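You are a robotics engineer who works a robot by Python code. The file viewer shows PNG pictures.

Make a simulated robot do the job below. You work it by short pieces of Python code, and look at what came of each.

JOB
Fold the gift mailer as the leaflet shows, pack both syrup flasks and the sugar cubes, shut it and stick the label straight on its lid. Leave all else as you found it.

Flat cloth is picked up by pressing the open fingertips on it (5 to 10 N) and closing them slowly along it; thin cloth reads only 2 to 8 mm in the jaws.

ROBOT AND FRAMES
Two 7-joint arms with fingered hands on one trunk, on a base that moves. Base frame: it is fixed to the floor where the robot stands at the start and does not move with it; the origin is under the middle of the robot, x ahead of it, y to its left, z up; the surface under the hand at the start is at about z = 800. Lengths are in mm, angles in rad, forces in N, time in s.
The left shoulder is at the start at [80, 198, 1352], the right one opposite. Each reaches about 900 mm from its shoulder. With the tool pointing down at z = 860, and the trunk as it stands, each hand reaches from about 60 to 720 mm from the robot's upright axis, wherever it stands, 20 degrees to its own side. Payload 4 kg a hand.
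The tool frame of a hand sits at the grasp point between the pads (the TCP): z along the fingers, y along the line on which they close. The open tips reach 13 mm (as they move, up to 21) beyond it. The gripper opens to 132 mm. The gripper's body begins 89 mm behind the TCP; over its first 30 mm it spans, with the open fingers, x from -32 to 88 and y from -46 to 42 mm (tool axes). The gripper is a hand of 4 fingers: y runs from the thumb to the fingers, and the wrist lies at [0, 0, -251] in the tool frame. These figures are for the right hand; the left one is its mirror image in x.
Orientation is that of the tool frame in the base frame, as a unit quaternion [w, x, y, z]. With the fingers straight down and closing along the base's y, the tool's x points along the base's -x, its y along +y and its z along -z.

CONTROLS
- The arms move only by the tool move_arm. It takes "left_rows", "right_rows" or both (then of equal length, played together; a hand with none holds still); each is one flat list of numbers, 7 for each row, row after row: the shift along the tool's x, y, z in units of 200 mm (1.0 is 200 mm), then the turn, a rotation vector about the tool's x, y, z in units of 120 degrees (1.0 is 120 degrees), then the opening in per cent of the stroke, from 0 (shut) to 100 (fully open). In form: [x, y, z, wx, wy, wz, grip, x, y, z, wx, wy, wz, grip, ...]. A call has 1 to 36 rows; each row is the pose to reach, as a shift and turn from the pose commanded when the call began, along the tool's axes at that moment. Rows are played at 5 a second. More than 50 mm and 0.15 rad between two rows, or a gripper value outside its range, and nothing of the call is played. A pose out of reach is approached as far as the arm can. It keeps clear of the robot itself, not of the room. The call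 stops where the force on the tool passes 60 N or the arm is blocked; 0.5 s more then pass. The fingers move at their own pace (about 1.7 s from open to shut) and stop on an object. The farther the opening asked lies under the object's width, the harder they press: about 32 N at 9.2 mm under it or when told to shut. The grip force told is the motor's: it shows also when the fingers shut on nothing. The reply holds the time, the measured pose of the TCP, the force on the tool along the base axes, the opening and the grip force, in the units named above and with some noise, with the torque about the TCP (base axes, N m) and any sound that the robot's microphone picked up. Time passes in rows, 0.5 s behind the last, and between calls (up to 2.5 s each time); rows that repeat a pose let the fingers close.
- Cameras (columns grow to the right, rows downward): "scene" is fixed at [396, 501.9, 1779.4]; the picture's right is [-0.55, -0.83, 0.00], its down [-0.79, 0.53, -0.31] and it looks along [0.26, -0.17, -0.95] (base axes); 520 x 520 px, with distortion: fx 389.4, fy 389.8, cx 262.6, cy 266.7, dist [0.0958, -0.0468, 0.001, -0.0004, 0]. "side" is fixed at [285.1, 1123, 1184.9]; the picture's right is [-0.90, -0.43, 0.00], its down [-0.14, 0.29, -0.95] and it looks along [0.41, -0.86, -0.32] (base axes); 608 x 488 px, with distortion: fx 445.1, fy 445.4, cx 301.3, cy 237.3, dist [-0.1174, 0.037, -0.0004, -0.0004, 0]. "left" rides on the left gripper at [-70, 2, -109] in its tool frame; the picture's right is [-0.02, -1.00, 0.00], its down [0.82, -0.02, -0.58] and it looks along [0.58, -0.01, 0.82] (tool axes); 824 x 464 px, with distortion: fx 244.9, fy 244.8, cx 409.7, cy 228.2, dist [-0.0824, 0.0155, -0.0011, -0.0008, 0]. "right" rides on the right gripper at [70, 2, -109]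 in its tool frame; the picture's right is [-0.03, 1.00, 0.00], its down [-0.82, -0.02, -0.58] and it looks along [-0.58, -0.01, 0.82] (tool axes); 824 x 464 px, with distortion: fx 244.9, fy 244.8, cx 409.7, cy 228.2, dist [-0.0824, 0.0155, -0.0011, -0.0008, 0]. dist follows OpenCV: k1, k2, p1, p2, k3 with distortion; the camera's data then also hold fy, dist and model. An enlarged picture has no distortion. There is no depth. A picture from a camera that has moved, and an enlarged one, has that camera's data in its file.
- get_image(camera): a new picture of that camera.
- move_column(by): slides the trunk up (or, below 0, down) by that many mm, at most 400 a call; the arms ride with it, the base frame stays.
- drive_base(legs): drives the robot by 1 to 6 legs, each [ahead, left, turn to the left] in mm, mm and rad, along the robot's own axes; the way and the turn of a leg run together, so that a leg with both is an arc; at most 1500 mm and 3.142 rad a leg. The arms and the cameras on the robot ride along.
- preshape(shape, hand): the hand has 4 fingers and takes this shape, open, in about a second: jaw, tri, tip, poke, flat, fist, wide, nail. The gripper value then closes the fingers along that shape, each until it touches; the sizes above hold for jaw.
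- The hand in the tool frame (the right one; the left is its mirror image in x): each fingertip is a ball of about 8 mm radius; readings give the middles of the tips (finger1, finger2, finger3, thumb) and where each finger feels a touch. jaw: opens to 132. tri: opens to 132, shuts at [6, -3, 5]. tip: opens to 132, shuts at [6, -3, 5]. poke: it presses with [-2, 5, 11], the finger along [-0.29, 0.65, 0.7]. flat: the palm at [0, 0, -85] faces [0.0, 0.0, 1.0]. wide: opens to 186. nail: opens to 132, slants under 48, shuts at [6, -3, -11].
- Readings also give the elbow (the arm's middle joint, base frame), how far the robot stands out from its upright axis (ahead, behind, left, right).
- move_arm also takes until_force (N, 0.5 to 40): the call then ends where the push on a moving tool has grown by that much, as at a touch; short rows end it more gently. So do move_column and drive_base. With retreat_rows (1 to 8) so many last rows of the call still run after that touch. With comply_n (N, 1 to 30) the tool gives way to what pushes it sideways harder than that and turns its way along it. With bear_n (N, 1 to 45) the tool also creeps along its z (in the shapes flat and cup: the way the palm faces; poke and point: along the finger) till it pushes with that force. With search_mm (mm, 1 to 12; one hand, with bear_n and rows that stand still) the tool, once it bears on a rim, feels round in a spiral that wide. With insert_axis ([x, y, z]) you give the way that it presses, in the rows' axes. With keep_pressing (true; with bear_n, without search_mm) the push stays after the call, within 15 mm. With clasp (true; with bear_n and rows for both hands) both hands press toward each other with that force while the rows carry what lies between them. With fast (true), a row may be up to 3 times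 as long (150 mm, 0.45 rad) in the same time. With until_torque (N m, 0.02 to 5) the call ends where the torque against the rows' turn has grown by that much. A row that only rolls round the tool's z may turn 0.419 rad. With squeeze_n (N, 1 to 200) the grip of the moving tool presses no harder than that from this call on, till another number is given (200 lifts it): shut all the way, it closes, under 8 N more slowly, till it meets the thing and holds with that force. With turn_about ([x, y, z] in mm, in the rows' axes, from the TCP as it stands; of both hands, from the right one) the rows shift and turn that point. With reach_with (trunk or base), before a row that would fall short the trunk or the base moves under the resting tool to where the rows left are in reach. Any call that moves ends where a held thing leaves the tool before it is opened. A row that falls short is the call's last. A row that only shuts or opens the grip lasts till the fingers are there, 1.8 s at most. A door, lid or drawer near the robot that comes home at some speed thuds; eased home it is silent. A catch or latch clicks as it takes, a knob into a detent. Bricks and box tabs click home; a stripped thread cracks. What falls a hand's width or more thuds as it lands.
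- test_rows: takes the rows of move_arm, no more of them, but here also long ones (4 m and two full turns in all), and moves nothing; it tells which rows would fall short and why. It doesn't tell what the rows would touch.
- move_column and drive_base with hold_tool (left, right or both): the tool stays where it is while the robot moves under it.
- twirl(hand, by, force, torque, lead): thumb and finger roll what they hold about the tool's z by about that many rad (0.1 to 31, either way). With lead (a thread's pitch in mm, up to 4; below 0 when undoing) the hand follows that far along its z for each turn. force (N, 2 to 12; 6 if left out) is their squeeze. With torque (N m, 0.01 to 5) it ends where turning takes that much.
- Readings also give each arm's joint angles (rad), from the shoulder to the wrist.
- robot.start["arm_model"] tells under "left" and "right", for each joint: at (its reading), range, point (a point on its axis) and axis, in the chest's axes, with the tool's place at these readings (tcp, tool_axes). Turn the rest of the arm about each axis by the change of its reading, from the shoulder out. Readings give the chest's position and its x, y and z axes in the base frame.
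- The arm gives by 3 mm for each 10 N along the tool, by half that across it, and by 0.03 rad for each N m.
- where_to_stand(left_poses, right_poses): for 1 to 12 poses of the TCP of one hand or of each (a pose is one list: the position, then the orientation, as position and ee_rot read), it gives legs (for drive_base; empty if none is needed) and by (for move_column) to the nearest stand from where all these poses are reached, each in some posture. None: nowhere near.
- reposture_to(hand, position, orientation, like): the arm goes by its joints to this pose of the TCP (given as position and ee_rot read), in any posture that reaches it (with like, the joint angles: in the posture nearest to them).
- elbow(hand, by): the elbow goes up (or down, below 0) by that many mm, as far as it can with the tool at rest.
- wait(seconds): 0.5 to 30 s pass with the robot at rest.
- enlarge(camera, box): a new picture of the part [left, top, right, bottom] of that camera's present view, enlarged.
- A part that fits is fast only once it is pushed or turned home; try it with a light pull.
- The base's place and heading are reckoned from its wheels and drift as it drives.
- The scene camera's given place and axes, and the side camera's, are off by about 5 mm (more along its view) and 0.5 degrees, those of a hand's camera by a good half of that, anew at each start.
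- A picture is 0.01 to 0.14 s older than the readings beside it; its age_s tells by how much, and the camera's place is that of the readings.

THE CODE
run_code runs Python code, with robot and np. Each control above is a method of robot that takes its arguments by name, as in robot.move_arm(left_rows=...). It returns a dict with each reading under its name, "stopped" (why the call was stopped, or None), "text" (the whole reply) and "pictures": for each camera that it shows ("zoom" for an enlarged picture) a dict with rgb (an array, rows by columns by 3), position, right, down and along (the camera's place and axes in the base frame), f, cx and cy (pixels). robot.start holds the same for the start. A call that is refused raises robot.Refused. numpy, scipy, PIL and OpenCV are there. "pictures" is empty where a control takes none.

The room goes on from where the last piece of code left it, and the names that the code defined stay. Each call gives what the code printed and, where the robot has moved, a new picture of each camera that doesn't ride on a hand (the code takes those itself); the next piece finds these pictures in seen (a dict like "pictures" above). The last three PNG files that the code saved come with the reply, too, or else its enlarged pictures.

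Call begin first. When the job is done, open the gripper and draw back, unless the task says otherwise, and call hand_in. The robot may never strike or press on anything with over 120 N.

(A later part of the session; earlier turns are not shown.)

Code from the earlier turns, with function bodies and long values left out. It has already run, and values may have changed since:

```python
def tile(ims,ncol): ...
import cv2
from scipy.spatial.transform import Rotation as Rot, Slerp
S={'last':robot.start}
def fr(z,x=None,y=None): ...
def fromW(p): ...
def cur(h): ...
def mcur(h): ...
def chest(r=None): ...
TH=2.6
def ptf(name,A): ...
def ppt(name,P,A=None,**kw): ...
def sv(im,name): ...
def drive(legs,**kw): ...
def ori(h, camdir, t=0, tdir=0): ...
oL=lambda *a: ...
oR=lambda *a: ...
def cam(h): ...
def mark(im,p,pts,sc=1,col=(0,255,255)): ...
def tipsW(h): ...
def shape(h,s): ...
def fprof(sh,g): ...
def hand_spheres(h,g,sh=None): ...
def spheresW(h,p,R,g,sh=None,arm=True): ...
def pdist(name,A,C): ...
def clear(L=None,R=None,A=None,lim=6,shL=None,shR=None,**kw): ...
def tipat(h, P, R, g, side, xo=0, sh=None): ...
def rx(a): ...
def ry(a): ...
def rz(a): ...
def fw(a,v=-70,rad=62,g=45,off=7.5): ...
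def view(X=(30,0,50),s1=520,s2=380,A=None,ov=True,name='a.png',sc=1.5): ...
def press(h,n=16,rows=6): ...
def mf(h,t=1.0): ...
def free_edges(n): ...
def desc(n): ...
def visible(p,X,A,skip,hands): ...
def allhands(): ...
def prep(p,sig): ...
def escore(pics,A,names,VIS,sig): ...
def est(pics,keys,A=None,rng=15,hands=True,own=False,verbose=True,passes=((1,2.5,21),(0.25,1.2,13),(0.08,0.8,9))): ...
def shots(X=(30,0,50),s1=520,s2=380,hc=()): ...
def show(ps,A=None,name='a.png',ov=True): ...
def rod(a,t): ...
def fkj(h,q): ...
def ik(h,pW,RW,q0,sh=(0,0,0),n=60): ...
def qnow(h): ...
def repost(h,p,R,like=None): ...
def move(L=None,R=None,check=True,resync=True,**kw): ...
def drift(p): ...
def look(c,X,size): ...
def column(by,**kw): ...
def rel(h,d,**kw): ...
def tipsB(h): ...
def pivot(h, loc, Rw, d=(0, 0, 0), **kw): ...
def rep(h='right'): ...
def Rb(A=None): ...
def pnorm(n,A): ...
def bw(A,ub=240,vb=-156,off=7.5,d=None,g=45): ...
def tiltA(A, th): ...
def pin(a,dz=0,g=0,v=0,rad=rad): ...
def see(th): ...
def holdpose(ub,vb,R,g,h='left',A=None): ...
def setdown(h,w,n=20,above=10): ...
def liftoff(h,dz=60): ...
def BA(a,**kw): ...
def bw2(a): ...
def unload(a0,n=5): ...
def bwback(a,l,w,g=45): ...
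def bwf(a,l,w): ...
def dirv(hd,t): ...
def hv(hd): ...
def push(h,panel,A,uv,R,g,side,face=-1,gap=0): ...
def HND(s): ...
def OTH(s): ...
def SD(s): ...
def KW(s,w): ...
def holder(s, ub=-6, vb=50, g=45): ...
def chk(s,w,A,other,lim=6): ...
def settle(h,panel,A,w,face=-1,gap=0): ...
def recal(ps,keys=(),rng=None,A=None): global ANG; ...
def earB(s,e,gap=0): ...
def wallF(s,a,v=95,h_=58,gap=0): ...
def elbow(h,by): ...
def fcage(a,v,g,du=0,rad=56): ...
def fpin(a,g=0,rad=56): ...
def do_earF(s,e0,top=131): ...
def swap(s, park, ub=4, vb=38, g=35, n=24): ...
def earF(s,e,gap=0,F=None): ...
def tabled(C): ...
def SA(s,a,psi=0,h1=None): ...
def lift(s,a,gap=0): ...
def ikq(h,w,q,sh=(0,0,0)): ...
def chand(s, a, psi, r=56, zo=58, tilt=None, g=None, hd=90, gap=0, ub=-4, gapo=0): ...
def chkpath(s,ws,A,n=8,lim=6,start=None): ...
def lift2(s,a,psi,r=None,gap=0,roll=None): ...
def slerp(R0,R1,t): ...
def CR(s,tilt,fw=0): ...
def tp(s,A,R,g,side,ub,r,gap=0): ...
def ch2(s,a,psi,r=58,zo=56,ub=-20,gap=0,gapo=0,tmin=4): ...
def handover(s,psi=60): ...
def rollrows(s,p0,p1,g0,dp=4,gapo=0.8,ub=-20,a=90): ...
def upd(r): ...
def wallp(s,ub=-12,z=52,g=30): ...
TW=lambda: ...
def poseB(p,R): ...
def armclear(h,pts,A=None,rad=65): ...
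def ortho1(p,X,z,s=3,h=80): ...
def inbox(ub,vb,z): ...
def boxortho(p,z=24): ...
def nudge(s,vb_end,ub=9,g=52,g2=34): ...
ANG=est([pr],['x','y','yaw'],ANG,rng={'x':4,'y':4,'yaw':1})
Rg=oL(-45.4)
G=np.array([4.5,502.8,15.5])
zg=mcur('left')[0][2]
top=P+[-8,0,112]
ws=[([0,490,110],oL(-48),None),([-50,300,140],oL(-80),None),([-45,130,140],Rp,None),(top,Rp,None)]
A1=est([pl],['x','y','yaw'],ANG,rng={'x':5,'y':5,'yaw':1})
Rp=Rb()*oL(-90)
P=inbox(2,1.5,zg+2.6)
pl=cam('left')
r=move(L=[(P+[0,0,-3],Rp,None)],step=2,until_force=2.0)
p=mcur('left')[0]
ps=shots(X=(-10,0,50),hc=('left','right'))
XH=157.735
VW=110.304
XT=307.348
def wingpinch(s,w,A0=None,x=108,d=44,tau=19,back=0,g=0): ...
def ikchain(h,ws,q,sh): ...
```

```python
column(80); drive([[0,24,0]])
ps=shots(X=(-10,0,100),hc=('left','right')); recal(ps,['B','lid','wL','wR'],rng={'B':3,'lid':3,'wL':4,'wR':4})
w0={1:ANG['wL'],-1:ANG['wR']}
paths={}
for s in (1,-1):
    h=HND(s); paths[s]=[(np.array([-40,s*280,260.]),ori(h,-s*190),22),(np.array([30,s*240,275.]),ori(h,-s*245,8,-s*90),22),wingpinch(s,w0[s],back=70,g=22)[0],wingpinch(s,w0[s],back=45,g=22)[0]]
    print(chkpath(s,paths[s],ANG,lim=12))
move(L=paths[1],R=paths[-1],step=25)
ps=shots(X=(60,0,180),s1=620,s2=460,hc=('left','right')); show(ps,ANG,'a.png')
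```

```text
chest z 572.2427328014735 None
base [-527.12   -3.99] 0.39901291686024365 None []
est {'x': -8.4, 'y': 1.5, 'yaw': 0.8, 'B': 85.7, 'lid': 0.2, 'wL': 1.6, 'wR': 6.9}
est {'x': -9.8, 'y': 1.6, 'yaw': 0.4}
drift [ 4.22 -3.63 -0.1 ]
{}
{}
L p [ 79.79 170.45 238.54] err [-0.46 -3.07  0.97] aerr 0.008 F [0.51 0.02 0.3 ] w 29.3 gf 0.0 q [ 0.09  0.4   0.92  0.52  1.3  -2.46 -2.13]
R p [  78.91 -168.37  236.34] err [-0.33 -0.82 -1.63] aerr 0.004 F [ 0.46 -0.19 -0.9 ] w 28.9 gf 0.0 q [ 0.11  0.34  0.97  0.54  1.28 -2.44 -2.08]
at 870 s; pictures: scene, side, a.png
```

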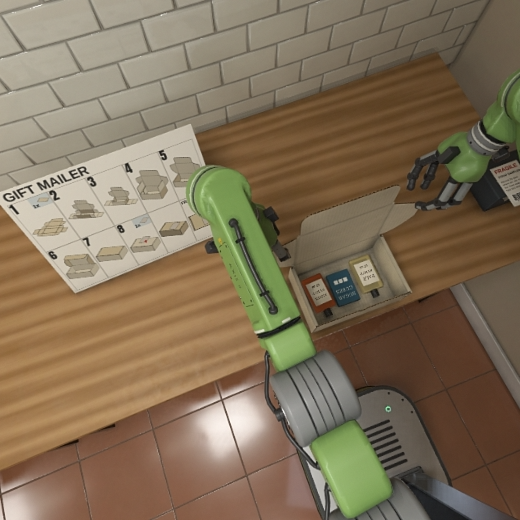

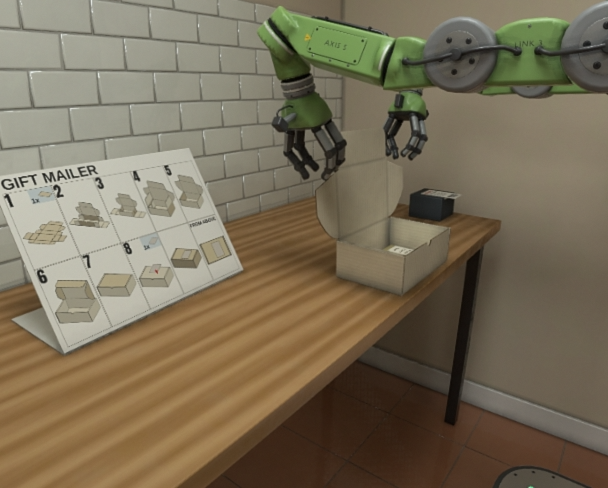

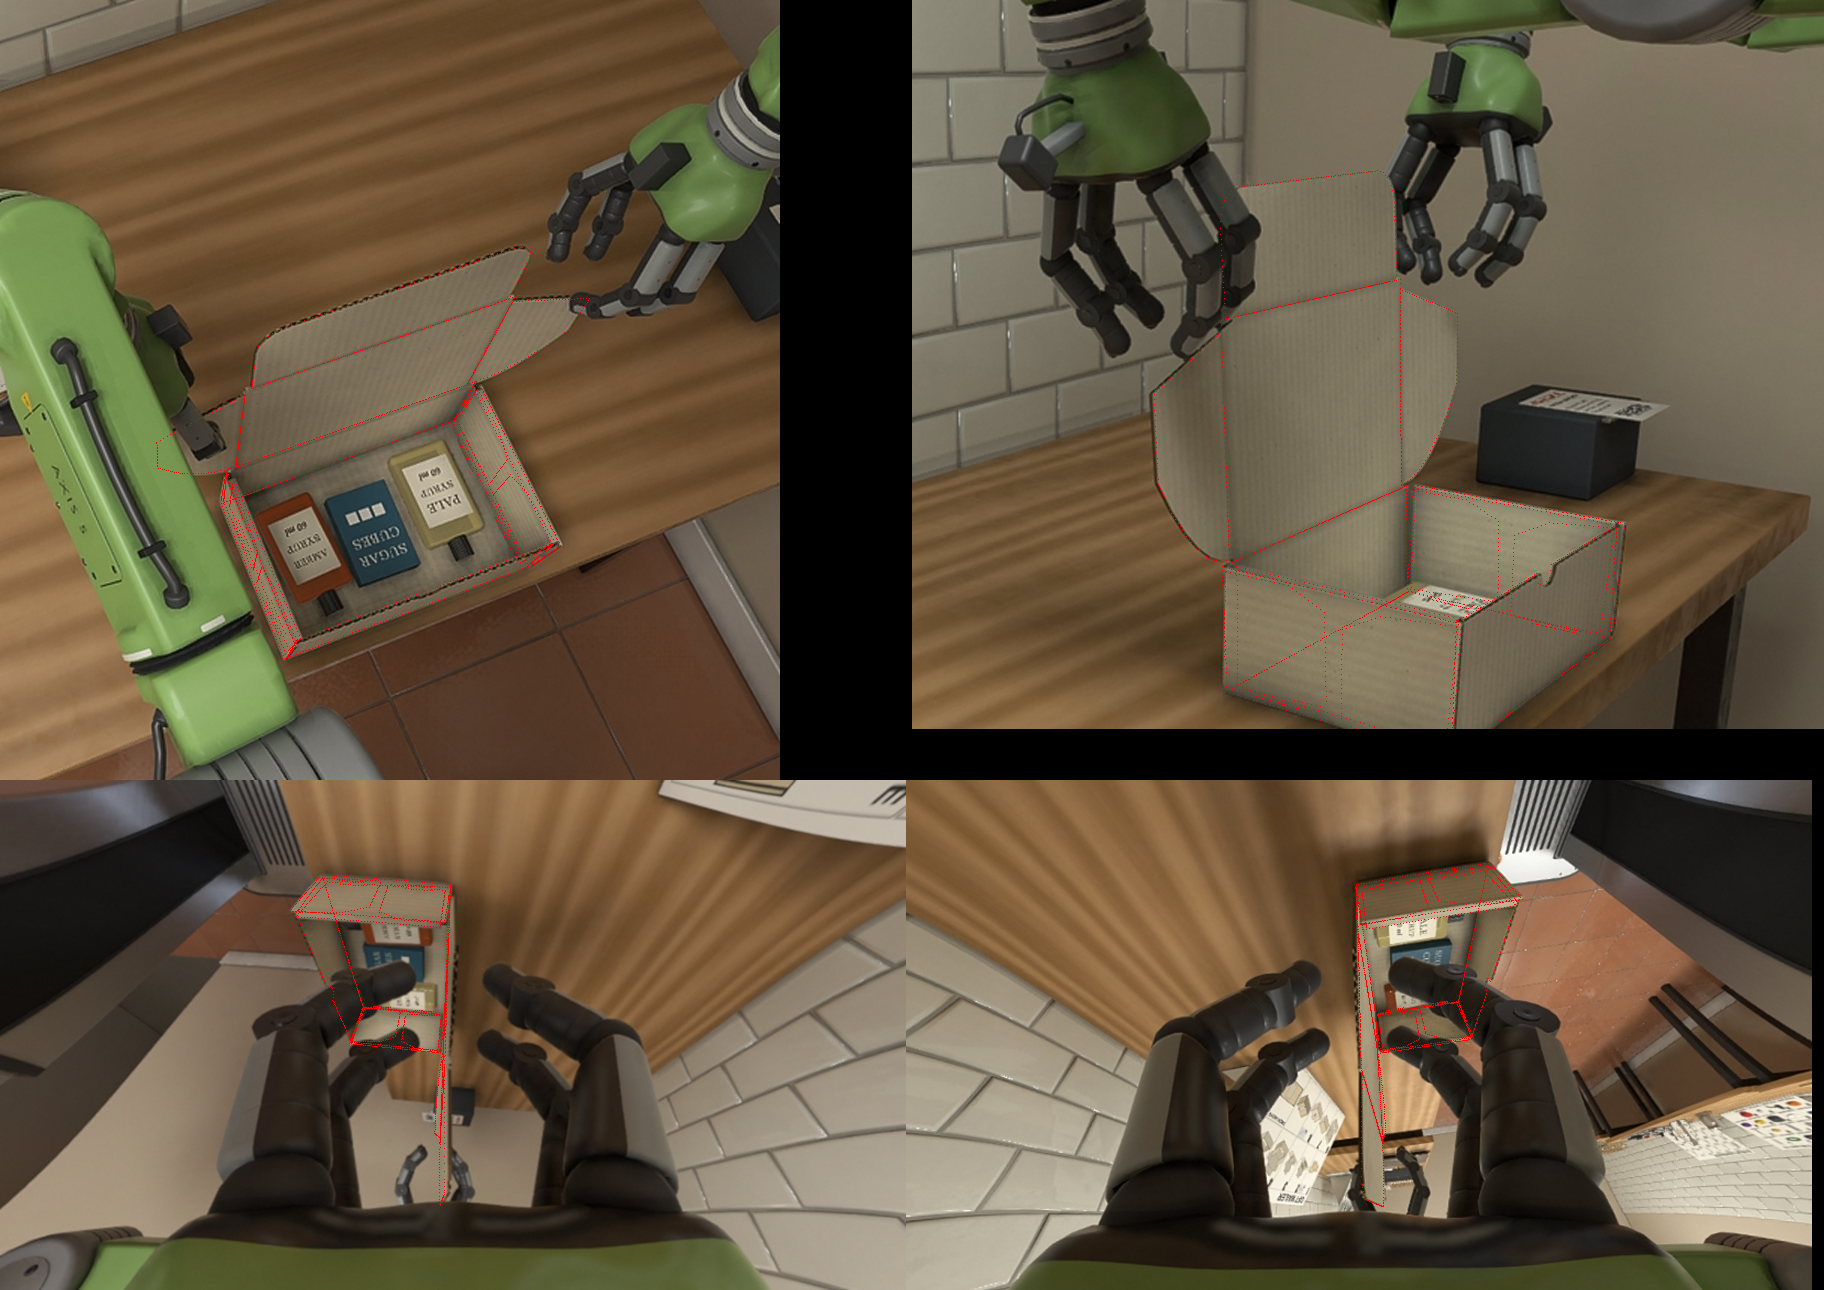

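```python
move(L=[wingpinch(1,w0[1],g=22)[0]],R=[wingpinch(-1,w0[-1],g=22)[0]],step=8)
move(L=[(None,None,0)],R=[(None,None,0)],hold=5,squeeze_n=12); print(S['last'].get('left_touch'),S['last'].get('right_touch'))
G0={s:cur(HND(s)) for s in (1,-1)}
def rotabout(w,c,ax,deg):
    Q=Rot.from_rotvec(np.array(ax)*np.radians(deg)); return (c+Q.apply(w[0]-c),Q*w[1],None)
def wingrot(s,w):
    c=ppt('lid',[XH+100,s*VW,TH/2],ANG); ax=ptf('lid',ANG)[0].apply([s,0,0.]); return rotabout(G0[s],c,ax,w-w0[s])
print(wingrot(1,60)[0],wingpinch(1,60)[0][0],wingrot(-1,60)[0],wingpinch(-1,60)[0][0])
for a,b in ((10,25),(28,46)):
    ww=np.arange(a,b+0.1,3); move(L=[wingrot(1,w) for w in ww],R=[wingrot(-1,w) for w in ww],resync=False,ang=0.07)
ps=shots(X=(50,0,150),s1=620,s2=460,hc=('left','right')); A1=est(ps,['x','y','yaw','B','lid','wL','wR'],dict(ANG,wL=45,wR=45),rng={'x':4,'y':4,'yaw':1.5,'B':3,'lid':4,'wL':8,'wR':8}); show(ps,A1,'a.png')
```

```text
L p [ 78.85 156.92 195.24] err [ 1.   -1.92  0.14] aerr 0.003 F [ 0.12 -0.07 -0.3 ] w 29.3 gf 0.1 q [ 0.07  0.38  0.8   0.59  1.2  -2.33 -2.22]
R p [  76.97 -153.6   194.84] err [-0.83 -0.57 -0.56] aerr 0.004 F [-0.32 -0.39  0.4 ] w 28.9 gf 0.0 q [ 0.08  0.32  0.86  0.61  1.19 -2.31 -2.17]
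L p [ 78.41 157.02 195.24] err [-0.44  0.1   0.  ] aerr 0.004 F [-0.44 -1.14  0.4 ] w 0.0 gf 12.2 q [ 0.07  0.38  0.81  0.59  1.2  -2.33 -2.22]
R p [  77.   -153.28  194.74] err [ 0.02  0.32 -0.1 ] aerr 0.004 F [-0.48  1.12 -0.6 ] w 0.0 gf 12.0 q [ 0.08  0.32  0.86  0.61  1.19 -2.31 -2.17]
[[-18.9, 3.2, 4.4], [18.5, 2.2, 4.7], [19.0, -0.3, 3.8], [-18.4, -0.2, 4.7]] [[18.3, 1.9, 5.0], [-17.4, 2.6, 5.9], [-18.2, -1.3, 5.0], [17.8, -1.0, 4.6]]
[ 42.03 135.29 197.87] [ 39.87 135.45 197.82] [  42.47 -130.63  197.26] [  43.44 -130.92  197.82]
L p [ 60.87 155.01 195.94] err [-0.68  2.05 -0.53] aerr 0.009 F [-0.1  -2.91 -0.2 ] w 0.0 gf 11.9 q [ 0.06  0.1   1.01  0.74  1.11 -2.24 -1.87]
R p [  64.04 -148.48  195.24] err [ 1.07  1.07 -0.59] aerr 0.008 F [-0.39  2.38 -0.3 ] w 0.0 gf 12.2 q [ 0.06  0.11  1.02  0.72  1.11 -2.24 -1.89]
L p [ 47.34 146.06 197.64] err [-1.17  2.28  0.24] aerr 0.005 F [-0.51  0.39 -1.3 ] w 0.0 gf 12.5 q [ 0.   -0.08  1.13  0.86  0.98 -2.15 -1.53]
R p [  50.03 -139.41  198.04] err [0.78 0.28 1.25] aerr 0.009 F [ 0.73 -0.44 -0.8 ] w 0.0 gf 11.5 q [ 0.01 -0.08  1.14  0.84  0.98 -2.14 -1.55]
est {'x': -10.4, 'y': 3.4, 'yaw': 0.7, 'B': 85.3, 'lid': 0.6, 'wL': 45.0, 'wR': 43.6}
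at 879 s; pictures: scene, side, a.png
```

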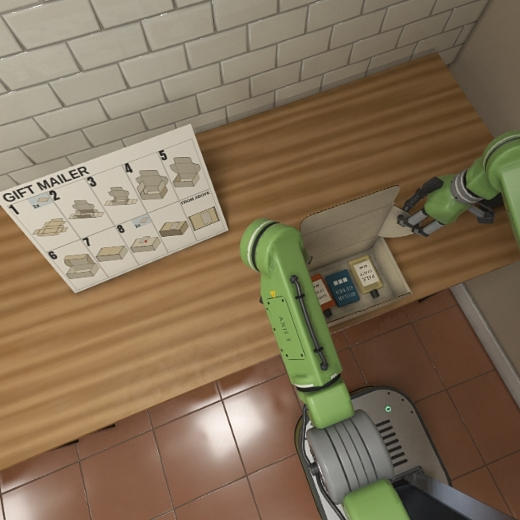

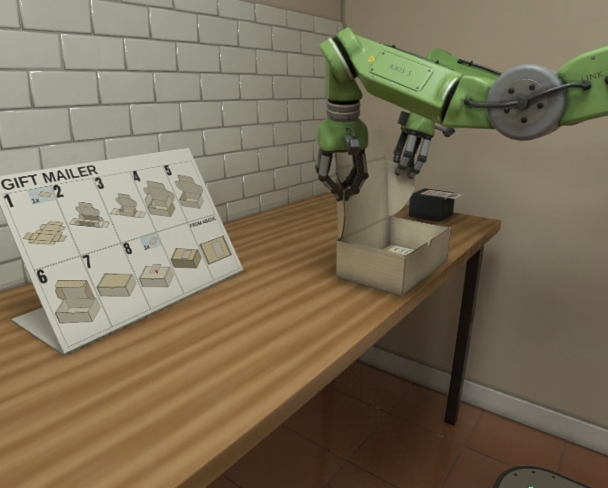

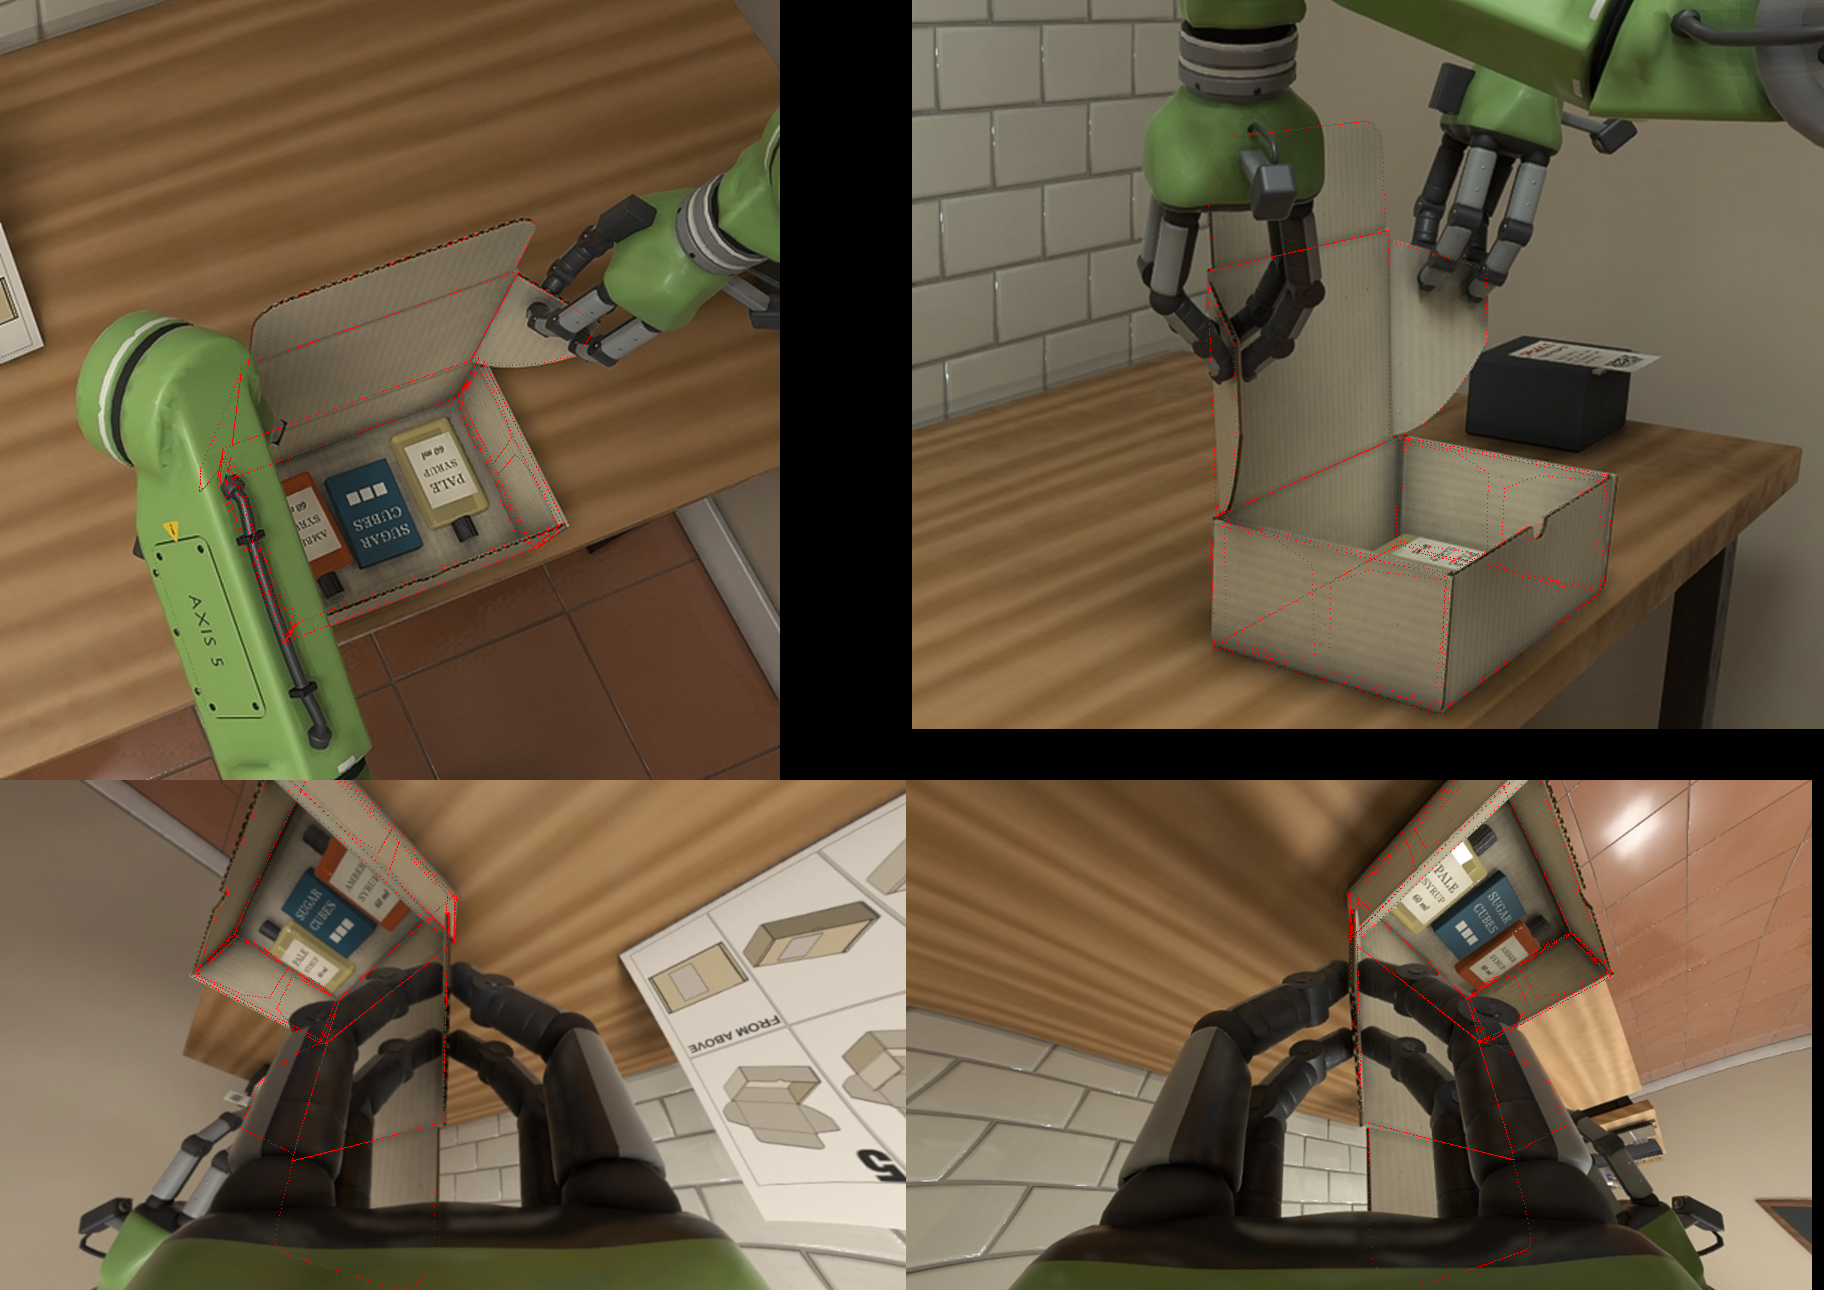

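```python
LZ=robot.enlarge(camera='left',box=[560,95,824,255])['pictures']['zoom']; sv(LZ['rgb'],'b.png')
for a,b in ((49,73),(76,97)):
    ww=np.arange(a,b+0.1,3); move(L=[wingrot(1,w) for w in ww],R=[wingrot(-1,w) for w in ww],resync=False,ang=0.07)
    print(S['last']['left_torque'],S['last']['right_torque'])
ps=shots(X=(30,0,150),s1=620,s2=460,hc=('left','right')); A1=est(ps,['x','y','yaw','B','lid','wL','wR'],dict(ANG,wL=96,wR=96,y=3),rng={'x':4,'y':4,'yaw':1.5,'B':3,'lid':4,'wL':8,'wR':8}); show(ps,A1,'a.png')
```

```text
L p [ 37.2  128.06 197.44] err [-0.82  1.85 -0.72] aerr 0.006 F [ 0.29 -1.16 -1.1 ] w 0.0 gf 11.8 q [-0.12 -0.22  1.22  0.93  0.76 -2.05 -1.04]
R p [  37.13 -119.95  197.94] err [-1.18  1.03  0.39] aerr 0.006 F [ 0.53 -0.49 -1.  ] w 0.0 gf 11.8 q [-0.12 -0.23  1.23  0.92  0.75 -2.04 -1.06]
[0.08, -0.01, -0.11] [0.0, 0.02, 0.06]
L p [ 35.62 111.28 197.44] err [-0.68  3.21 -0.86] aerr 0.011 F [ 0.61 -2.01 -1.2 ] w 0.0 gf 11.9 q [-0.24 -0.21  1.26  0.86  0.59 -2.05 -0.55]
R p [  36.91 -100.94  197.64] err [ 0.24  0.8  -0.  ] aerr 0.004 F [ 0.15  0.65 -0.7 ] w 0.0 gf 12.1 q [-0.24 -0.22  1.27  0.84  0.58 -2.03 -0.56]
[0.04, -0.01, -0.15] [-0.03, 0.04, 0.14]
est {'x': -8.5, 'y': 4.0, 'yaw': 0.9, 'B': 85.8, 'lid': 0.2, 'wL': 96.1, 'wR': 95.1}
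at 884 s; pictures: scene, side, b.png, a.png
```

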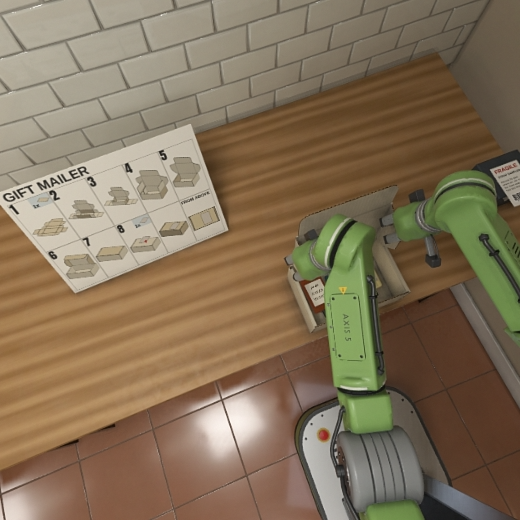

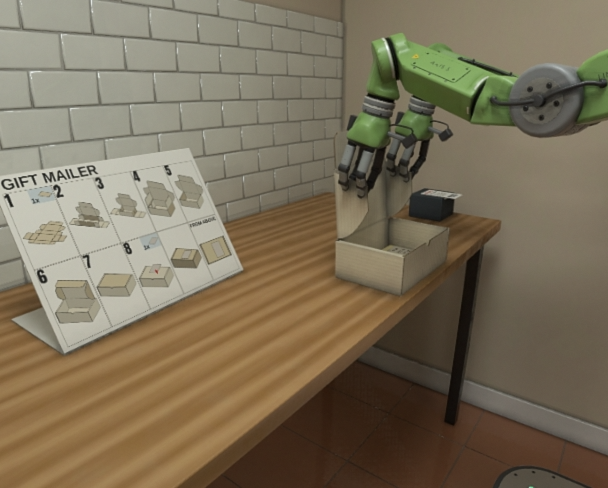

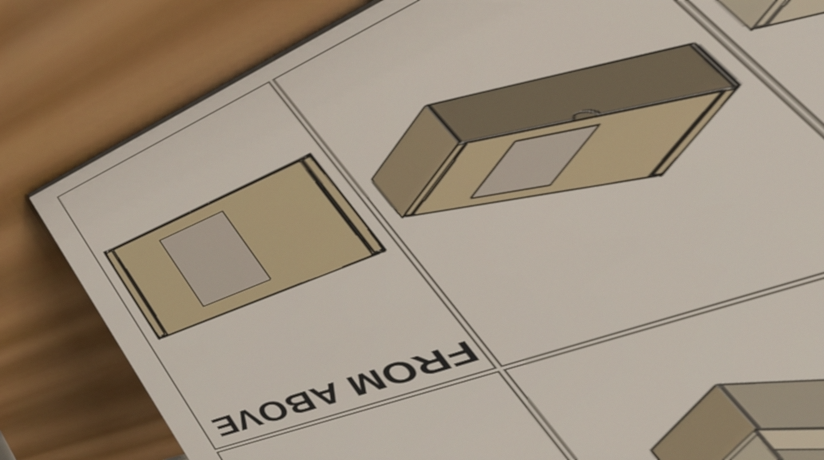

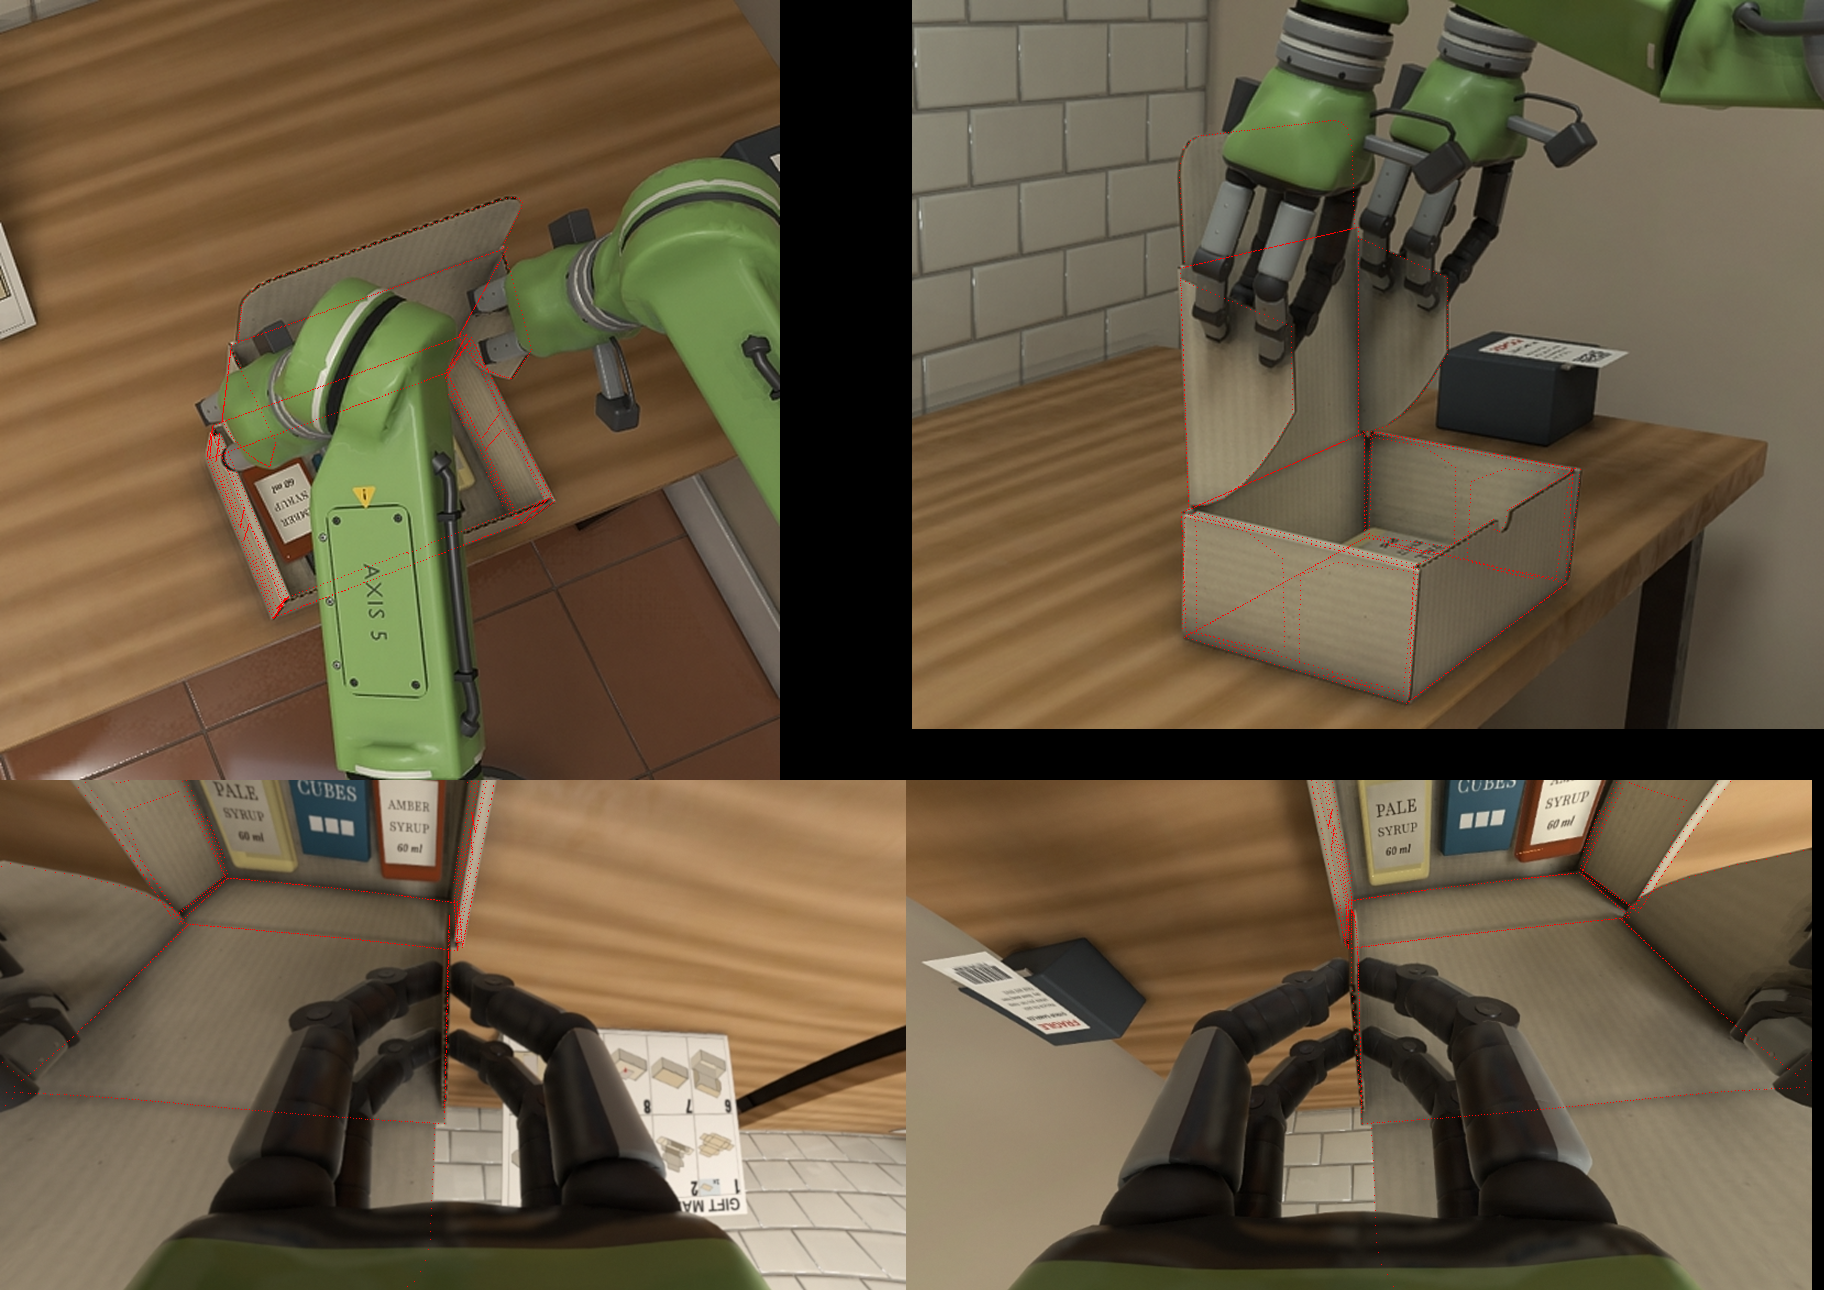

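```python
ANG.update(x=-9.3,y=3.6,yaw=0.8,B=85.7,lid=0.2)
ww=np.arange(92,63,-4); move(L=[wingrot(1,w) for w in ww],R=[wingrot(-1,w) for w in ww],resync=False,ang=0.08); print(S['last']['left_torque'],S['last']['right_torque'])
move(L=[(None,None,22)],R=[(None,None,22)],hold=3)
o={}
for s in (1,-1):
    p,R,g=cur(HND(s)); o[s]=[(p-R.apply([0,0,55]),R,22),(np.array([-40,s*260,265.]),ori(HND(s),-s*190),22)]
move(L=o[1],R=o[-1],step=15)
ps=shots(X=(30,0,150),s1=620,s2=460,hc=('left','right')); ANG.update(wL=62,wR=62); recal(ps,['B','lid','wL','wR','T'],rng={'B':3,'lid':4,'wL':10,'wR':10,'T':4}); show(ps,ANG,'a.png')
# label place from the leaflet's FROM ABOVE drawing
src=np.float32([[105,252],[309.5,154],[386,250],[160,338.5]]); dst=np.float32([[-78,-122],[-78,122],[78,122],[78,-122]])
Hm=cv2.getPerspectiveTransform(src,dst); L4=cv2.perspectiveTransform(np.float32([[[160,240],[222.5,211],[271,279],[203.5,306.5]]]),Hm)[0]; print(L4.round(1),L4.mean(0))
```

```text
L p [ 41.32 136.31 197.74] err [-1.25  2.87 -0.12] aerr 0.006 F [-0.36 -2.67 -1.1 ] w 0.0 gf 11.4 q [-0.07 -0.19  1.2   0.9   0.82 -2.06 -1.22]
R p [  40.21 -124.85  198.24] err [0.79 1.61 0.74] aerr 0.004 F [-0.36  1.46 -1.9 ] w 0.0 gf 11.4 q [-0.07 -0.2   1.22  0.9   0.83 -2.06 -1.23]
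[0.01, -0.02, -0.11] [0.03, -0.01, 0.07]
L p [ 41.45 135.82 197.94] err [-1.13  2.38  0.08] aerr 0.004 F [0.51 0.44 0.2 ] w 30.0 gf 0.1 q [-0.07 -0.19  1.2   0.9   0.82 -2.06 -1.22]
R p [  40.23 -125.36  196.34] err [ 0.82  1.1  -1.16] aerr 0.007 F [0.1  0.44 0.6 ] w 29.1 gf 0.1 q [-0.07 -0.2   1.22  0.9   0.83 -2.06 -1.23]
L p [-40.06 261.1  263.84] err [-0.06  1.1  -1.16] aerr 0.006 F [0.1  0.02 1.3 ] w 29.9 gf 0.1 q [ 0.15 -0.33  1.63  0.71  1.14 -2.68 -0.76]
R p [ -41.11 -260.2   264.14] err [-1.11 -0.2  -0.86] aerr 0.004 F [-0.17 -0.56  1.  ] w 29.1 gf 0.1 q [ 0.16 -0.33  1.62  0.73  1.16 -2.71 -0.75]
est {'x': -7.9, 'y': 4.6, 'yaw': 0.2, 'B': 86.0, 'lid': 0.2, 'wL': 58.3, 'wR': 64.8, 'T': -1.5}
est {'x': -10.6, 'y': 7.3, 'yaw': -0.4}
drift [ 2.06 -1.53 -0.1 ]
[[-58.1 -58.1]
 [-57.7  17.7]
 [ 57.7  17.3]
 [ 58.1 -59.2]] [ -0.02 -20.59]
at 893 s; pictures: scene, side, a.png
```

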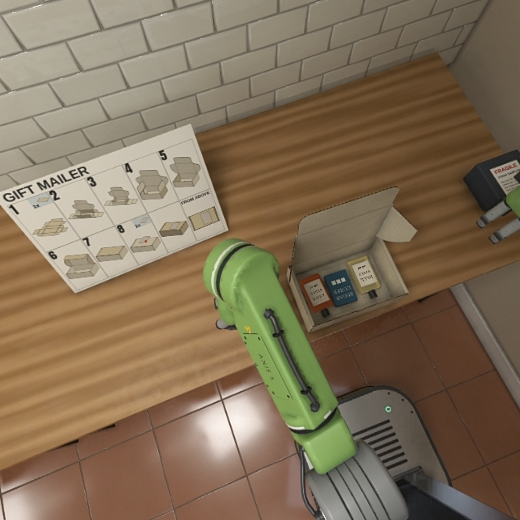

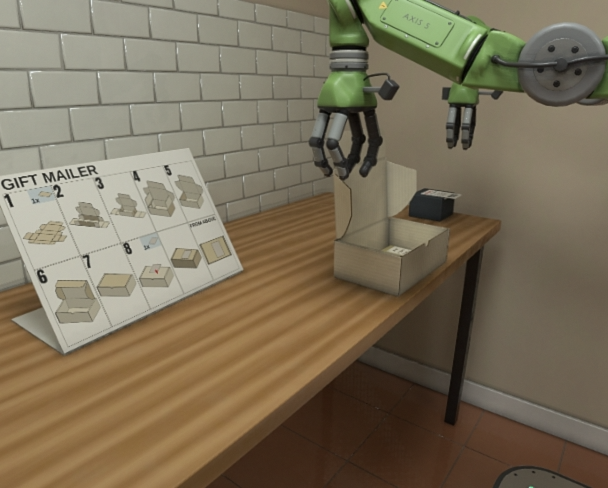

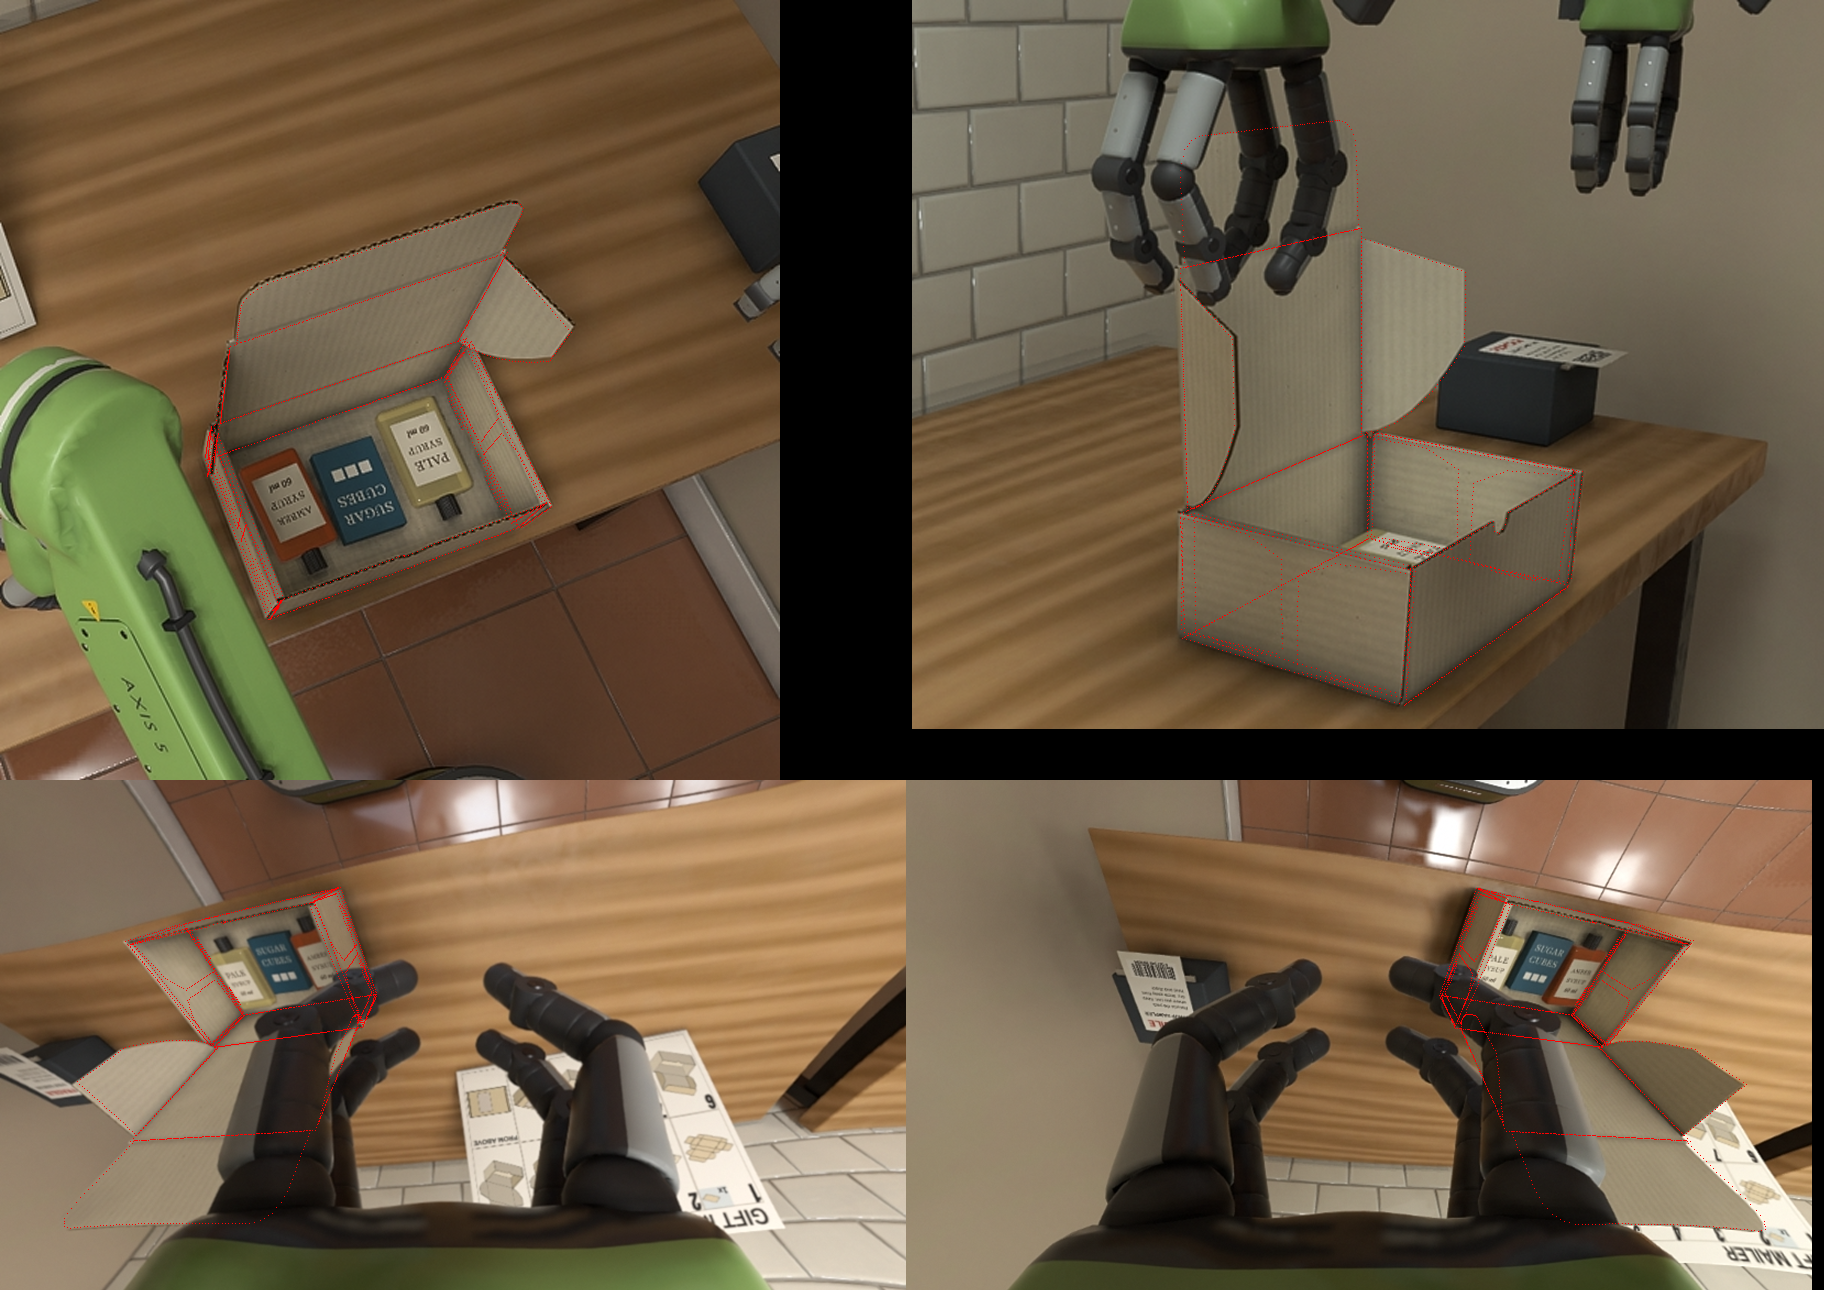

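```python
def tuckpinch(T,A0=None,r=58,vb=-25,beta=None,back=0,g=0,**kw):
    A=dict(A0 or ANG,T=T,**kw); Rp=ptf('T',A)[0]; er=Rp.apply([1,0,0.]); ev=Rp.apply([0,1,0.]); n=Rp.apply([0,0,1.])
    beta=np.interp(T,[0,50,108],[12,0,-16]) if beta is None else beta; b=np.radians(beta)
    z=-(er*np.cos(b)+n*np.sin(b)); R=fr(z,x=ev); P=ppt('T',[XT+r,vb,TH/2],A)
    return (P-z*5.5+er*back,R,g),A
for sh in ((-100,0,40),(-100,60,40),(-130,100,40),(-80,60,0)):
    print('shift',sh); q=qnow('right')
    for w in ((np.array([-40+sh[0]/2,-200,330.]),oR(140)),(np.array([30,-90,350.]),oR(100,8,0))): q=ik('right',w[0],w[1],q,sh=np.array(sh,float))[0]
    for T,back in ((0,45),(0,0),(30,0),(60,0),(90,0),(108,0),(72,45)):
        W_,A=tuckpinch(T,back=back,g=0 if back==0 else 22,B=88 if T else 86,lid=4 if T else 0); q,t=ikq('right',W_,q,sh)
        print(T,back,W_[0].round(0),t,[c for c in clear(R=W_,A=A,lim=10) if '-T' not in c] if sh==(-100,0,40) else '')
```

```text
shift (-100, 0, 40)
0 45 [ 89. -18. 340.] [-0.28  1.1   0.47  0.11  0.56 -1.89  0.89] e0.000 wr[ 54.22 -18.03 588.43] []
0 0 [ 86. -18. 295.] [-0.29  1.04  0.44  0.15  0.52 -1.81  0.85] e0.000 wr[ 51.01 -18.07 543.55] []
30 0 [ 30. -18. 285.] [-0.39 -0.07  1.26  0.68  0.2  -1.51  0.83] e0.001 wr[-120.39  -18.68  486.66] []
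60 0 [  8. -18. 262.] [-0.48 -0.4   1.15  1.   -0.3  -0.99  0.92] e0.001 wr[-207.66  -18.99  390.44] []
90 0 [  1. -18. 231.] [-0.53 -0.29  0.65  1.16 -1.19 -0.63  1.57] e0.000 wr[-247.32  -19.13  270.09] []
108 0 [  4. -18. 212.] [-0.53 -0.04  0.22  1.15 -1.88 -0.71  2.29] e0.000 wr[-246.35  -19.18  193.96] []
72 45 [-40. -18. 262.] [-0.57 -0.53  0.96  1.29 -0.56 -0.91  1.11] e0.000 wr[-272.72  -19.21  356.69] []
shift (-100, 60, 40)
0 45 [ 89. -18. 340.] [-0.19  0.96  0.67  0.09  0.6  -1.93  0.82] e0.000 wr[ 54.11 -18.06 588.45] 
0 0 [ 86. -18. 295.] [-0.19  0.89  0.63  0.14  0.56 -1.85  0.78] e0.000 wr[ 51.06 -18.05 543.55] 
30 0 [ 30. -18. 285.] [-0.27 -0.18  1.35  0.7   0.26 -1.49  0.7 ] e0.000 wr[-120.28  -18.64  486.64] 
60 0 [  8. -18. 262.] [-0.33 -0.53  1.22  1.05 -0.18 -0.9   0.72] e0.001 wr[-207.63  -18.99  390.49] 
90 0 [  1. -18. 231.] [-0.37 -0.37  0.62  1.28 -1.13 -0.45  1.39] e0.000 wr[-247.25  -19.09  270.06] 
108 0 [  4. -18. 212.] [-0.37 -0.04  0.03  1.37 -2.06 -0.53  2.35] e0.000 wr[-246.34  -19.17  193.96] 
72 45 [-40. -18. 262.] [-0.4  -0.6   0.91  1.43 -0.41 -0.79  0.87] e0.000 wr[-272.66  -19.15  356.67] 
shift (-130, 100, 40)
0 45 [ 89. -18. 340.] [-0.12  1.22  0.32  0.12  0.56 -1.84  0.7 ] e0.000 wr[ 54.19 -18.03 588.43] 
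0 0 [ 86. -18. 295.] [-0.12  1.15  0.28  0.16  0.52 -1.76  0.66] e0.000 wr[ 50.96 -18.06 543.55] 
30 0 [ 30. -18. 285.] [-0.16 -0.06  1.26  0.67  0.32 -1.46  0.59] e0.000 wr[-120.23  -18.63  486.63] 
60 0 [  8. -18. 262.] [-0.2  -0.43  1.16  1.01 -0.04 -0.86  0.53] e0.001 wr[-207.59  -18.97  390.48] 
90 0 [  1. -18. 231.] [-0.23 -0.28  0.54  1.28 -0.96 -0.31  1.13] e0.000 wr[-247.25  -19.09  270.1 ] 
108 0 [  4. -18. 212.] [-0.23  0.14 -0.21  1.44 -2.33 -0.41  2.56] e0.001 wr[-246.41  -19.32  193.91] 
72 45 [-40. -18. 262.] [-0.25 -0.3   0.45  1.71 -0.14 -0.83  0.59] e0.000 wr[-272.66  -19.15  356.7 ] 
shift (-80, 60, 0)
0 45 [ 89. -18. 340.] [-0.2   0.85  0.79  0.26  0.75 -2.2   0.97] e0.000 wr[ 54.21 -18.03 588.43] 
0 0 [ 86. -18. 295.] [-0.2   0.76  0.77  0.33  0.7  -2.12  0.92] e0.000 wr[ 51.07 -18.04 543.54] 
30 0 [ 30. -18. 285.] [-0.28 -0.15  1.19  1.05  0.38 -1.76  0.79] e0.000 wr[-120.23  -18.63  486.62] 
60 0 [  8. -18. 262.] [-0.35 -0.46  0.99  1.42 -0.05 -1.14  0.71] e0.001 wr[-207.63  -18.98  390.4 ] 
90 0 [  1. -18. 231.] [-0.39 -0.42  0.58  1.51 -0.85 -0.55  1.14] e0.001 wr[-247.28  -19.13  270.13] 
108 0 [  4. -18. 212.] [-0.39 -0.14  0.08  1.57 -1.78 -0.49  2.03] e0.000 wr[-246.34  -19.13  193.97] 
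72 45 [-40. -18. 262.] [-0.43 -0.58  0.8   1.69 -0.3  -0.97  0.82] e0.000 wr[-272.66  -19.15  356.68]
at 893 s; pictures: none, as the robot has not moved
```

```python
column(40); drive([[-100,0,0]])
move(L=[([-110,300,230],oL(-170),22)])
ps=shots(X=(30,0,150),s1=620,s2=460,hc=('left','right')); recal(ps,['B','lid','T'],rng={'B':3,'lid':3,'T':3})
T0=ANG['T']
ws=[(np.array([-90,-200,340.]),oR(140),22),(np.array([20,-90,360.]),oR(100,8,0),22),tuckpinch(T0,back=65,g=22)[0],tuckpinch(T0,back=35,g=22)[0]]
print(chkpath(-1,ws,ANG,lim=10)); move(R=ws,step=25)
ps=shots(X=(60,0,250),s1=620,s2=460,hc=('right',)); show(ps,ANG,'a.png')
```

```text
chest z 627.0427328014737 None
base [-625.42   -0.83] 0.5136044758864085 None []
L p [-103.53  300.59  226.14] err [ 6.47  0.59 -3.86] aerr 0.009 F [ 0.78 -0.22 -0.2 ] w 29.9 gf 0.1 q [ 0.22 -0.1   1.27  0.71  0.92 -2.41 -0.7 ]
est {'x': -9.4, 'y': 8.3, 'yaw': -0.2, 'B': 85.9, 'lid': 0.4, 'T': -1.3}
est {'x': -6.9, 'y': 7.8, 'yaw': -0.3}
drift [ 4.06 -1.94 -0.1 ]
{}
R p [ 92.77 -19.67 330.34] err [ 0.72 -2.17  0.82] aerr 0.006 F [-0.15  0.17 -0.4 ] w 29.2 gf 0.1 q [-0.28  1.13  0.4   0.23  0.63 -2.    0.95]
at 902 s; pictures: scene, side, a.png
```

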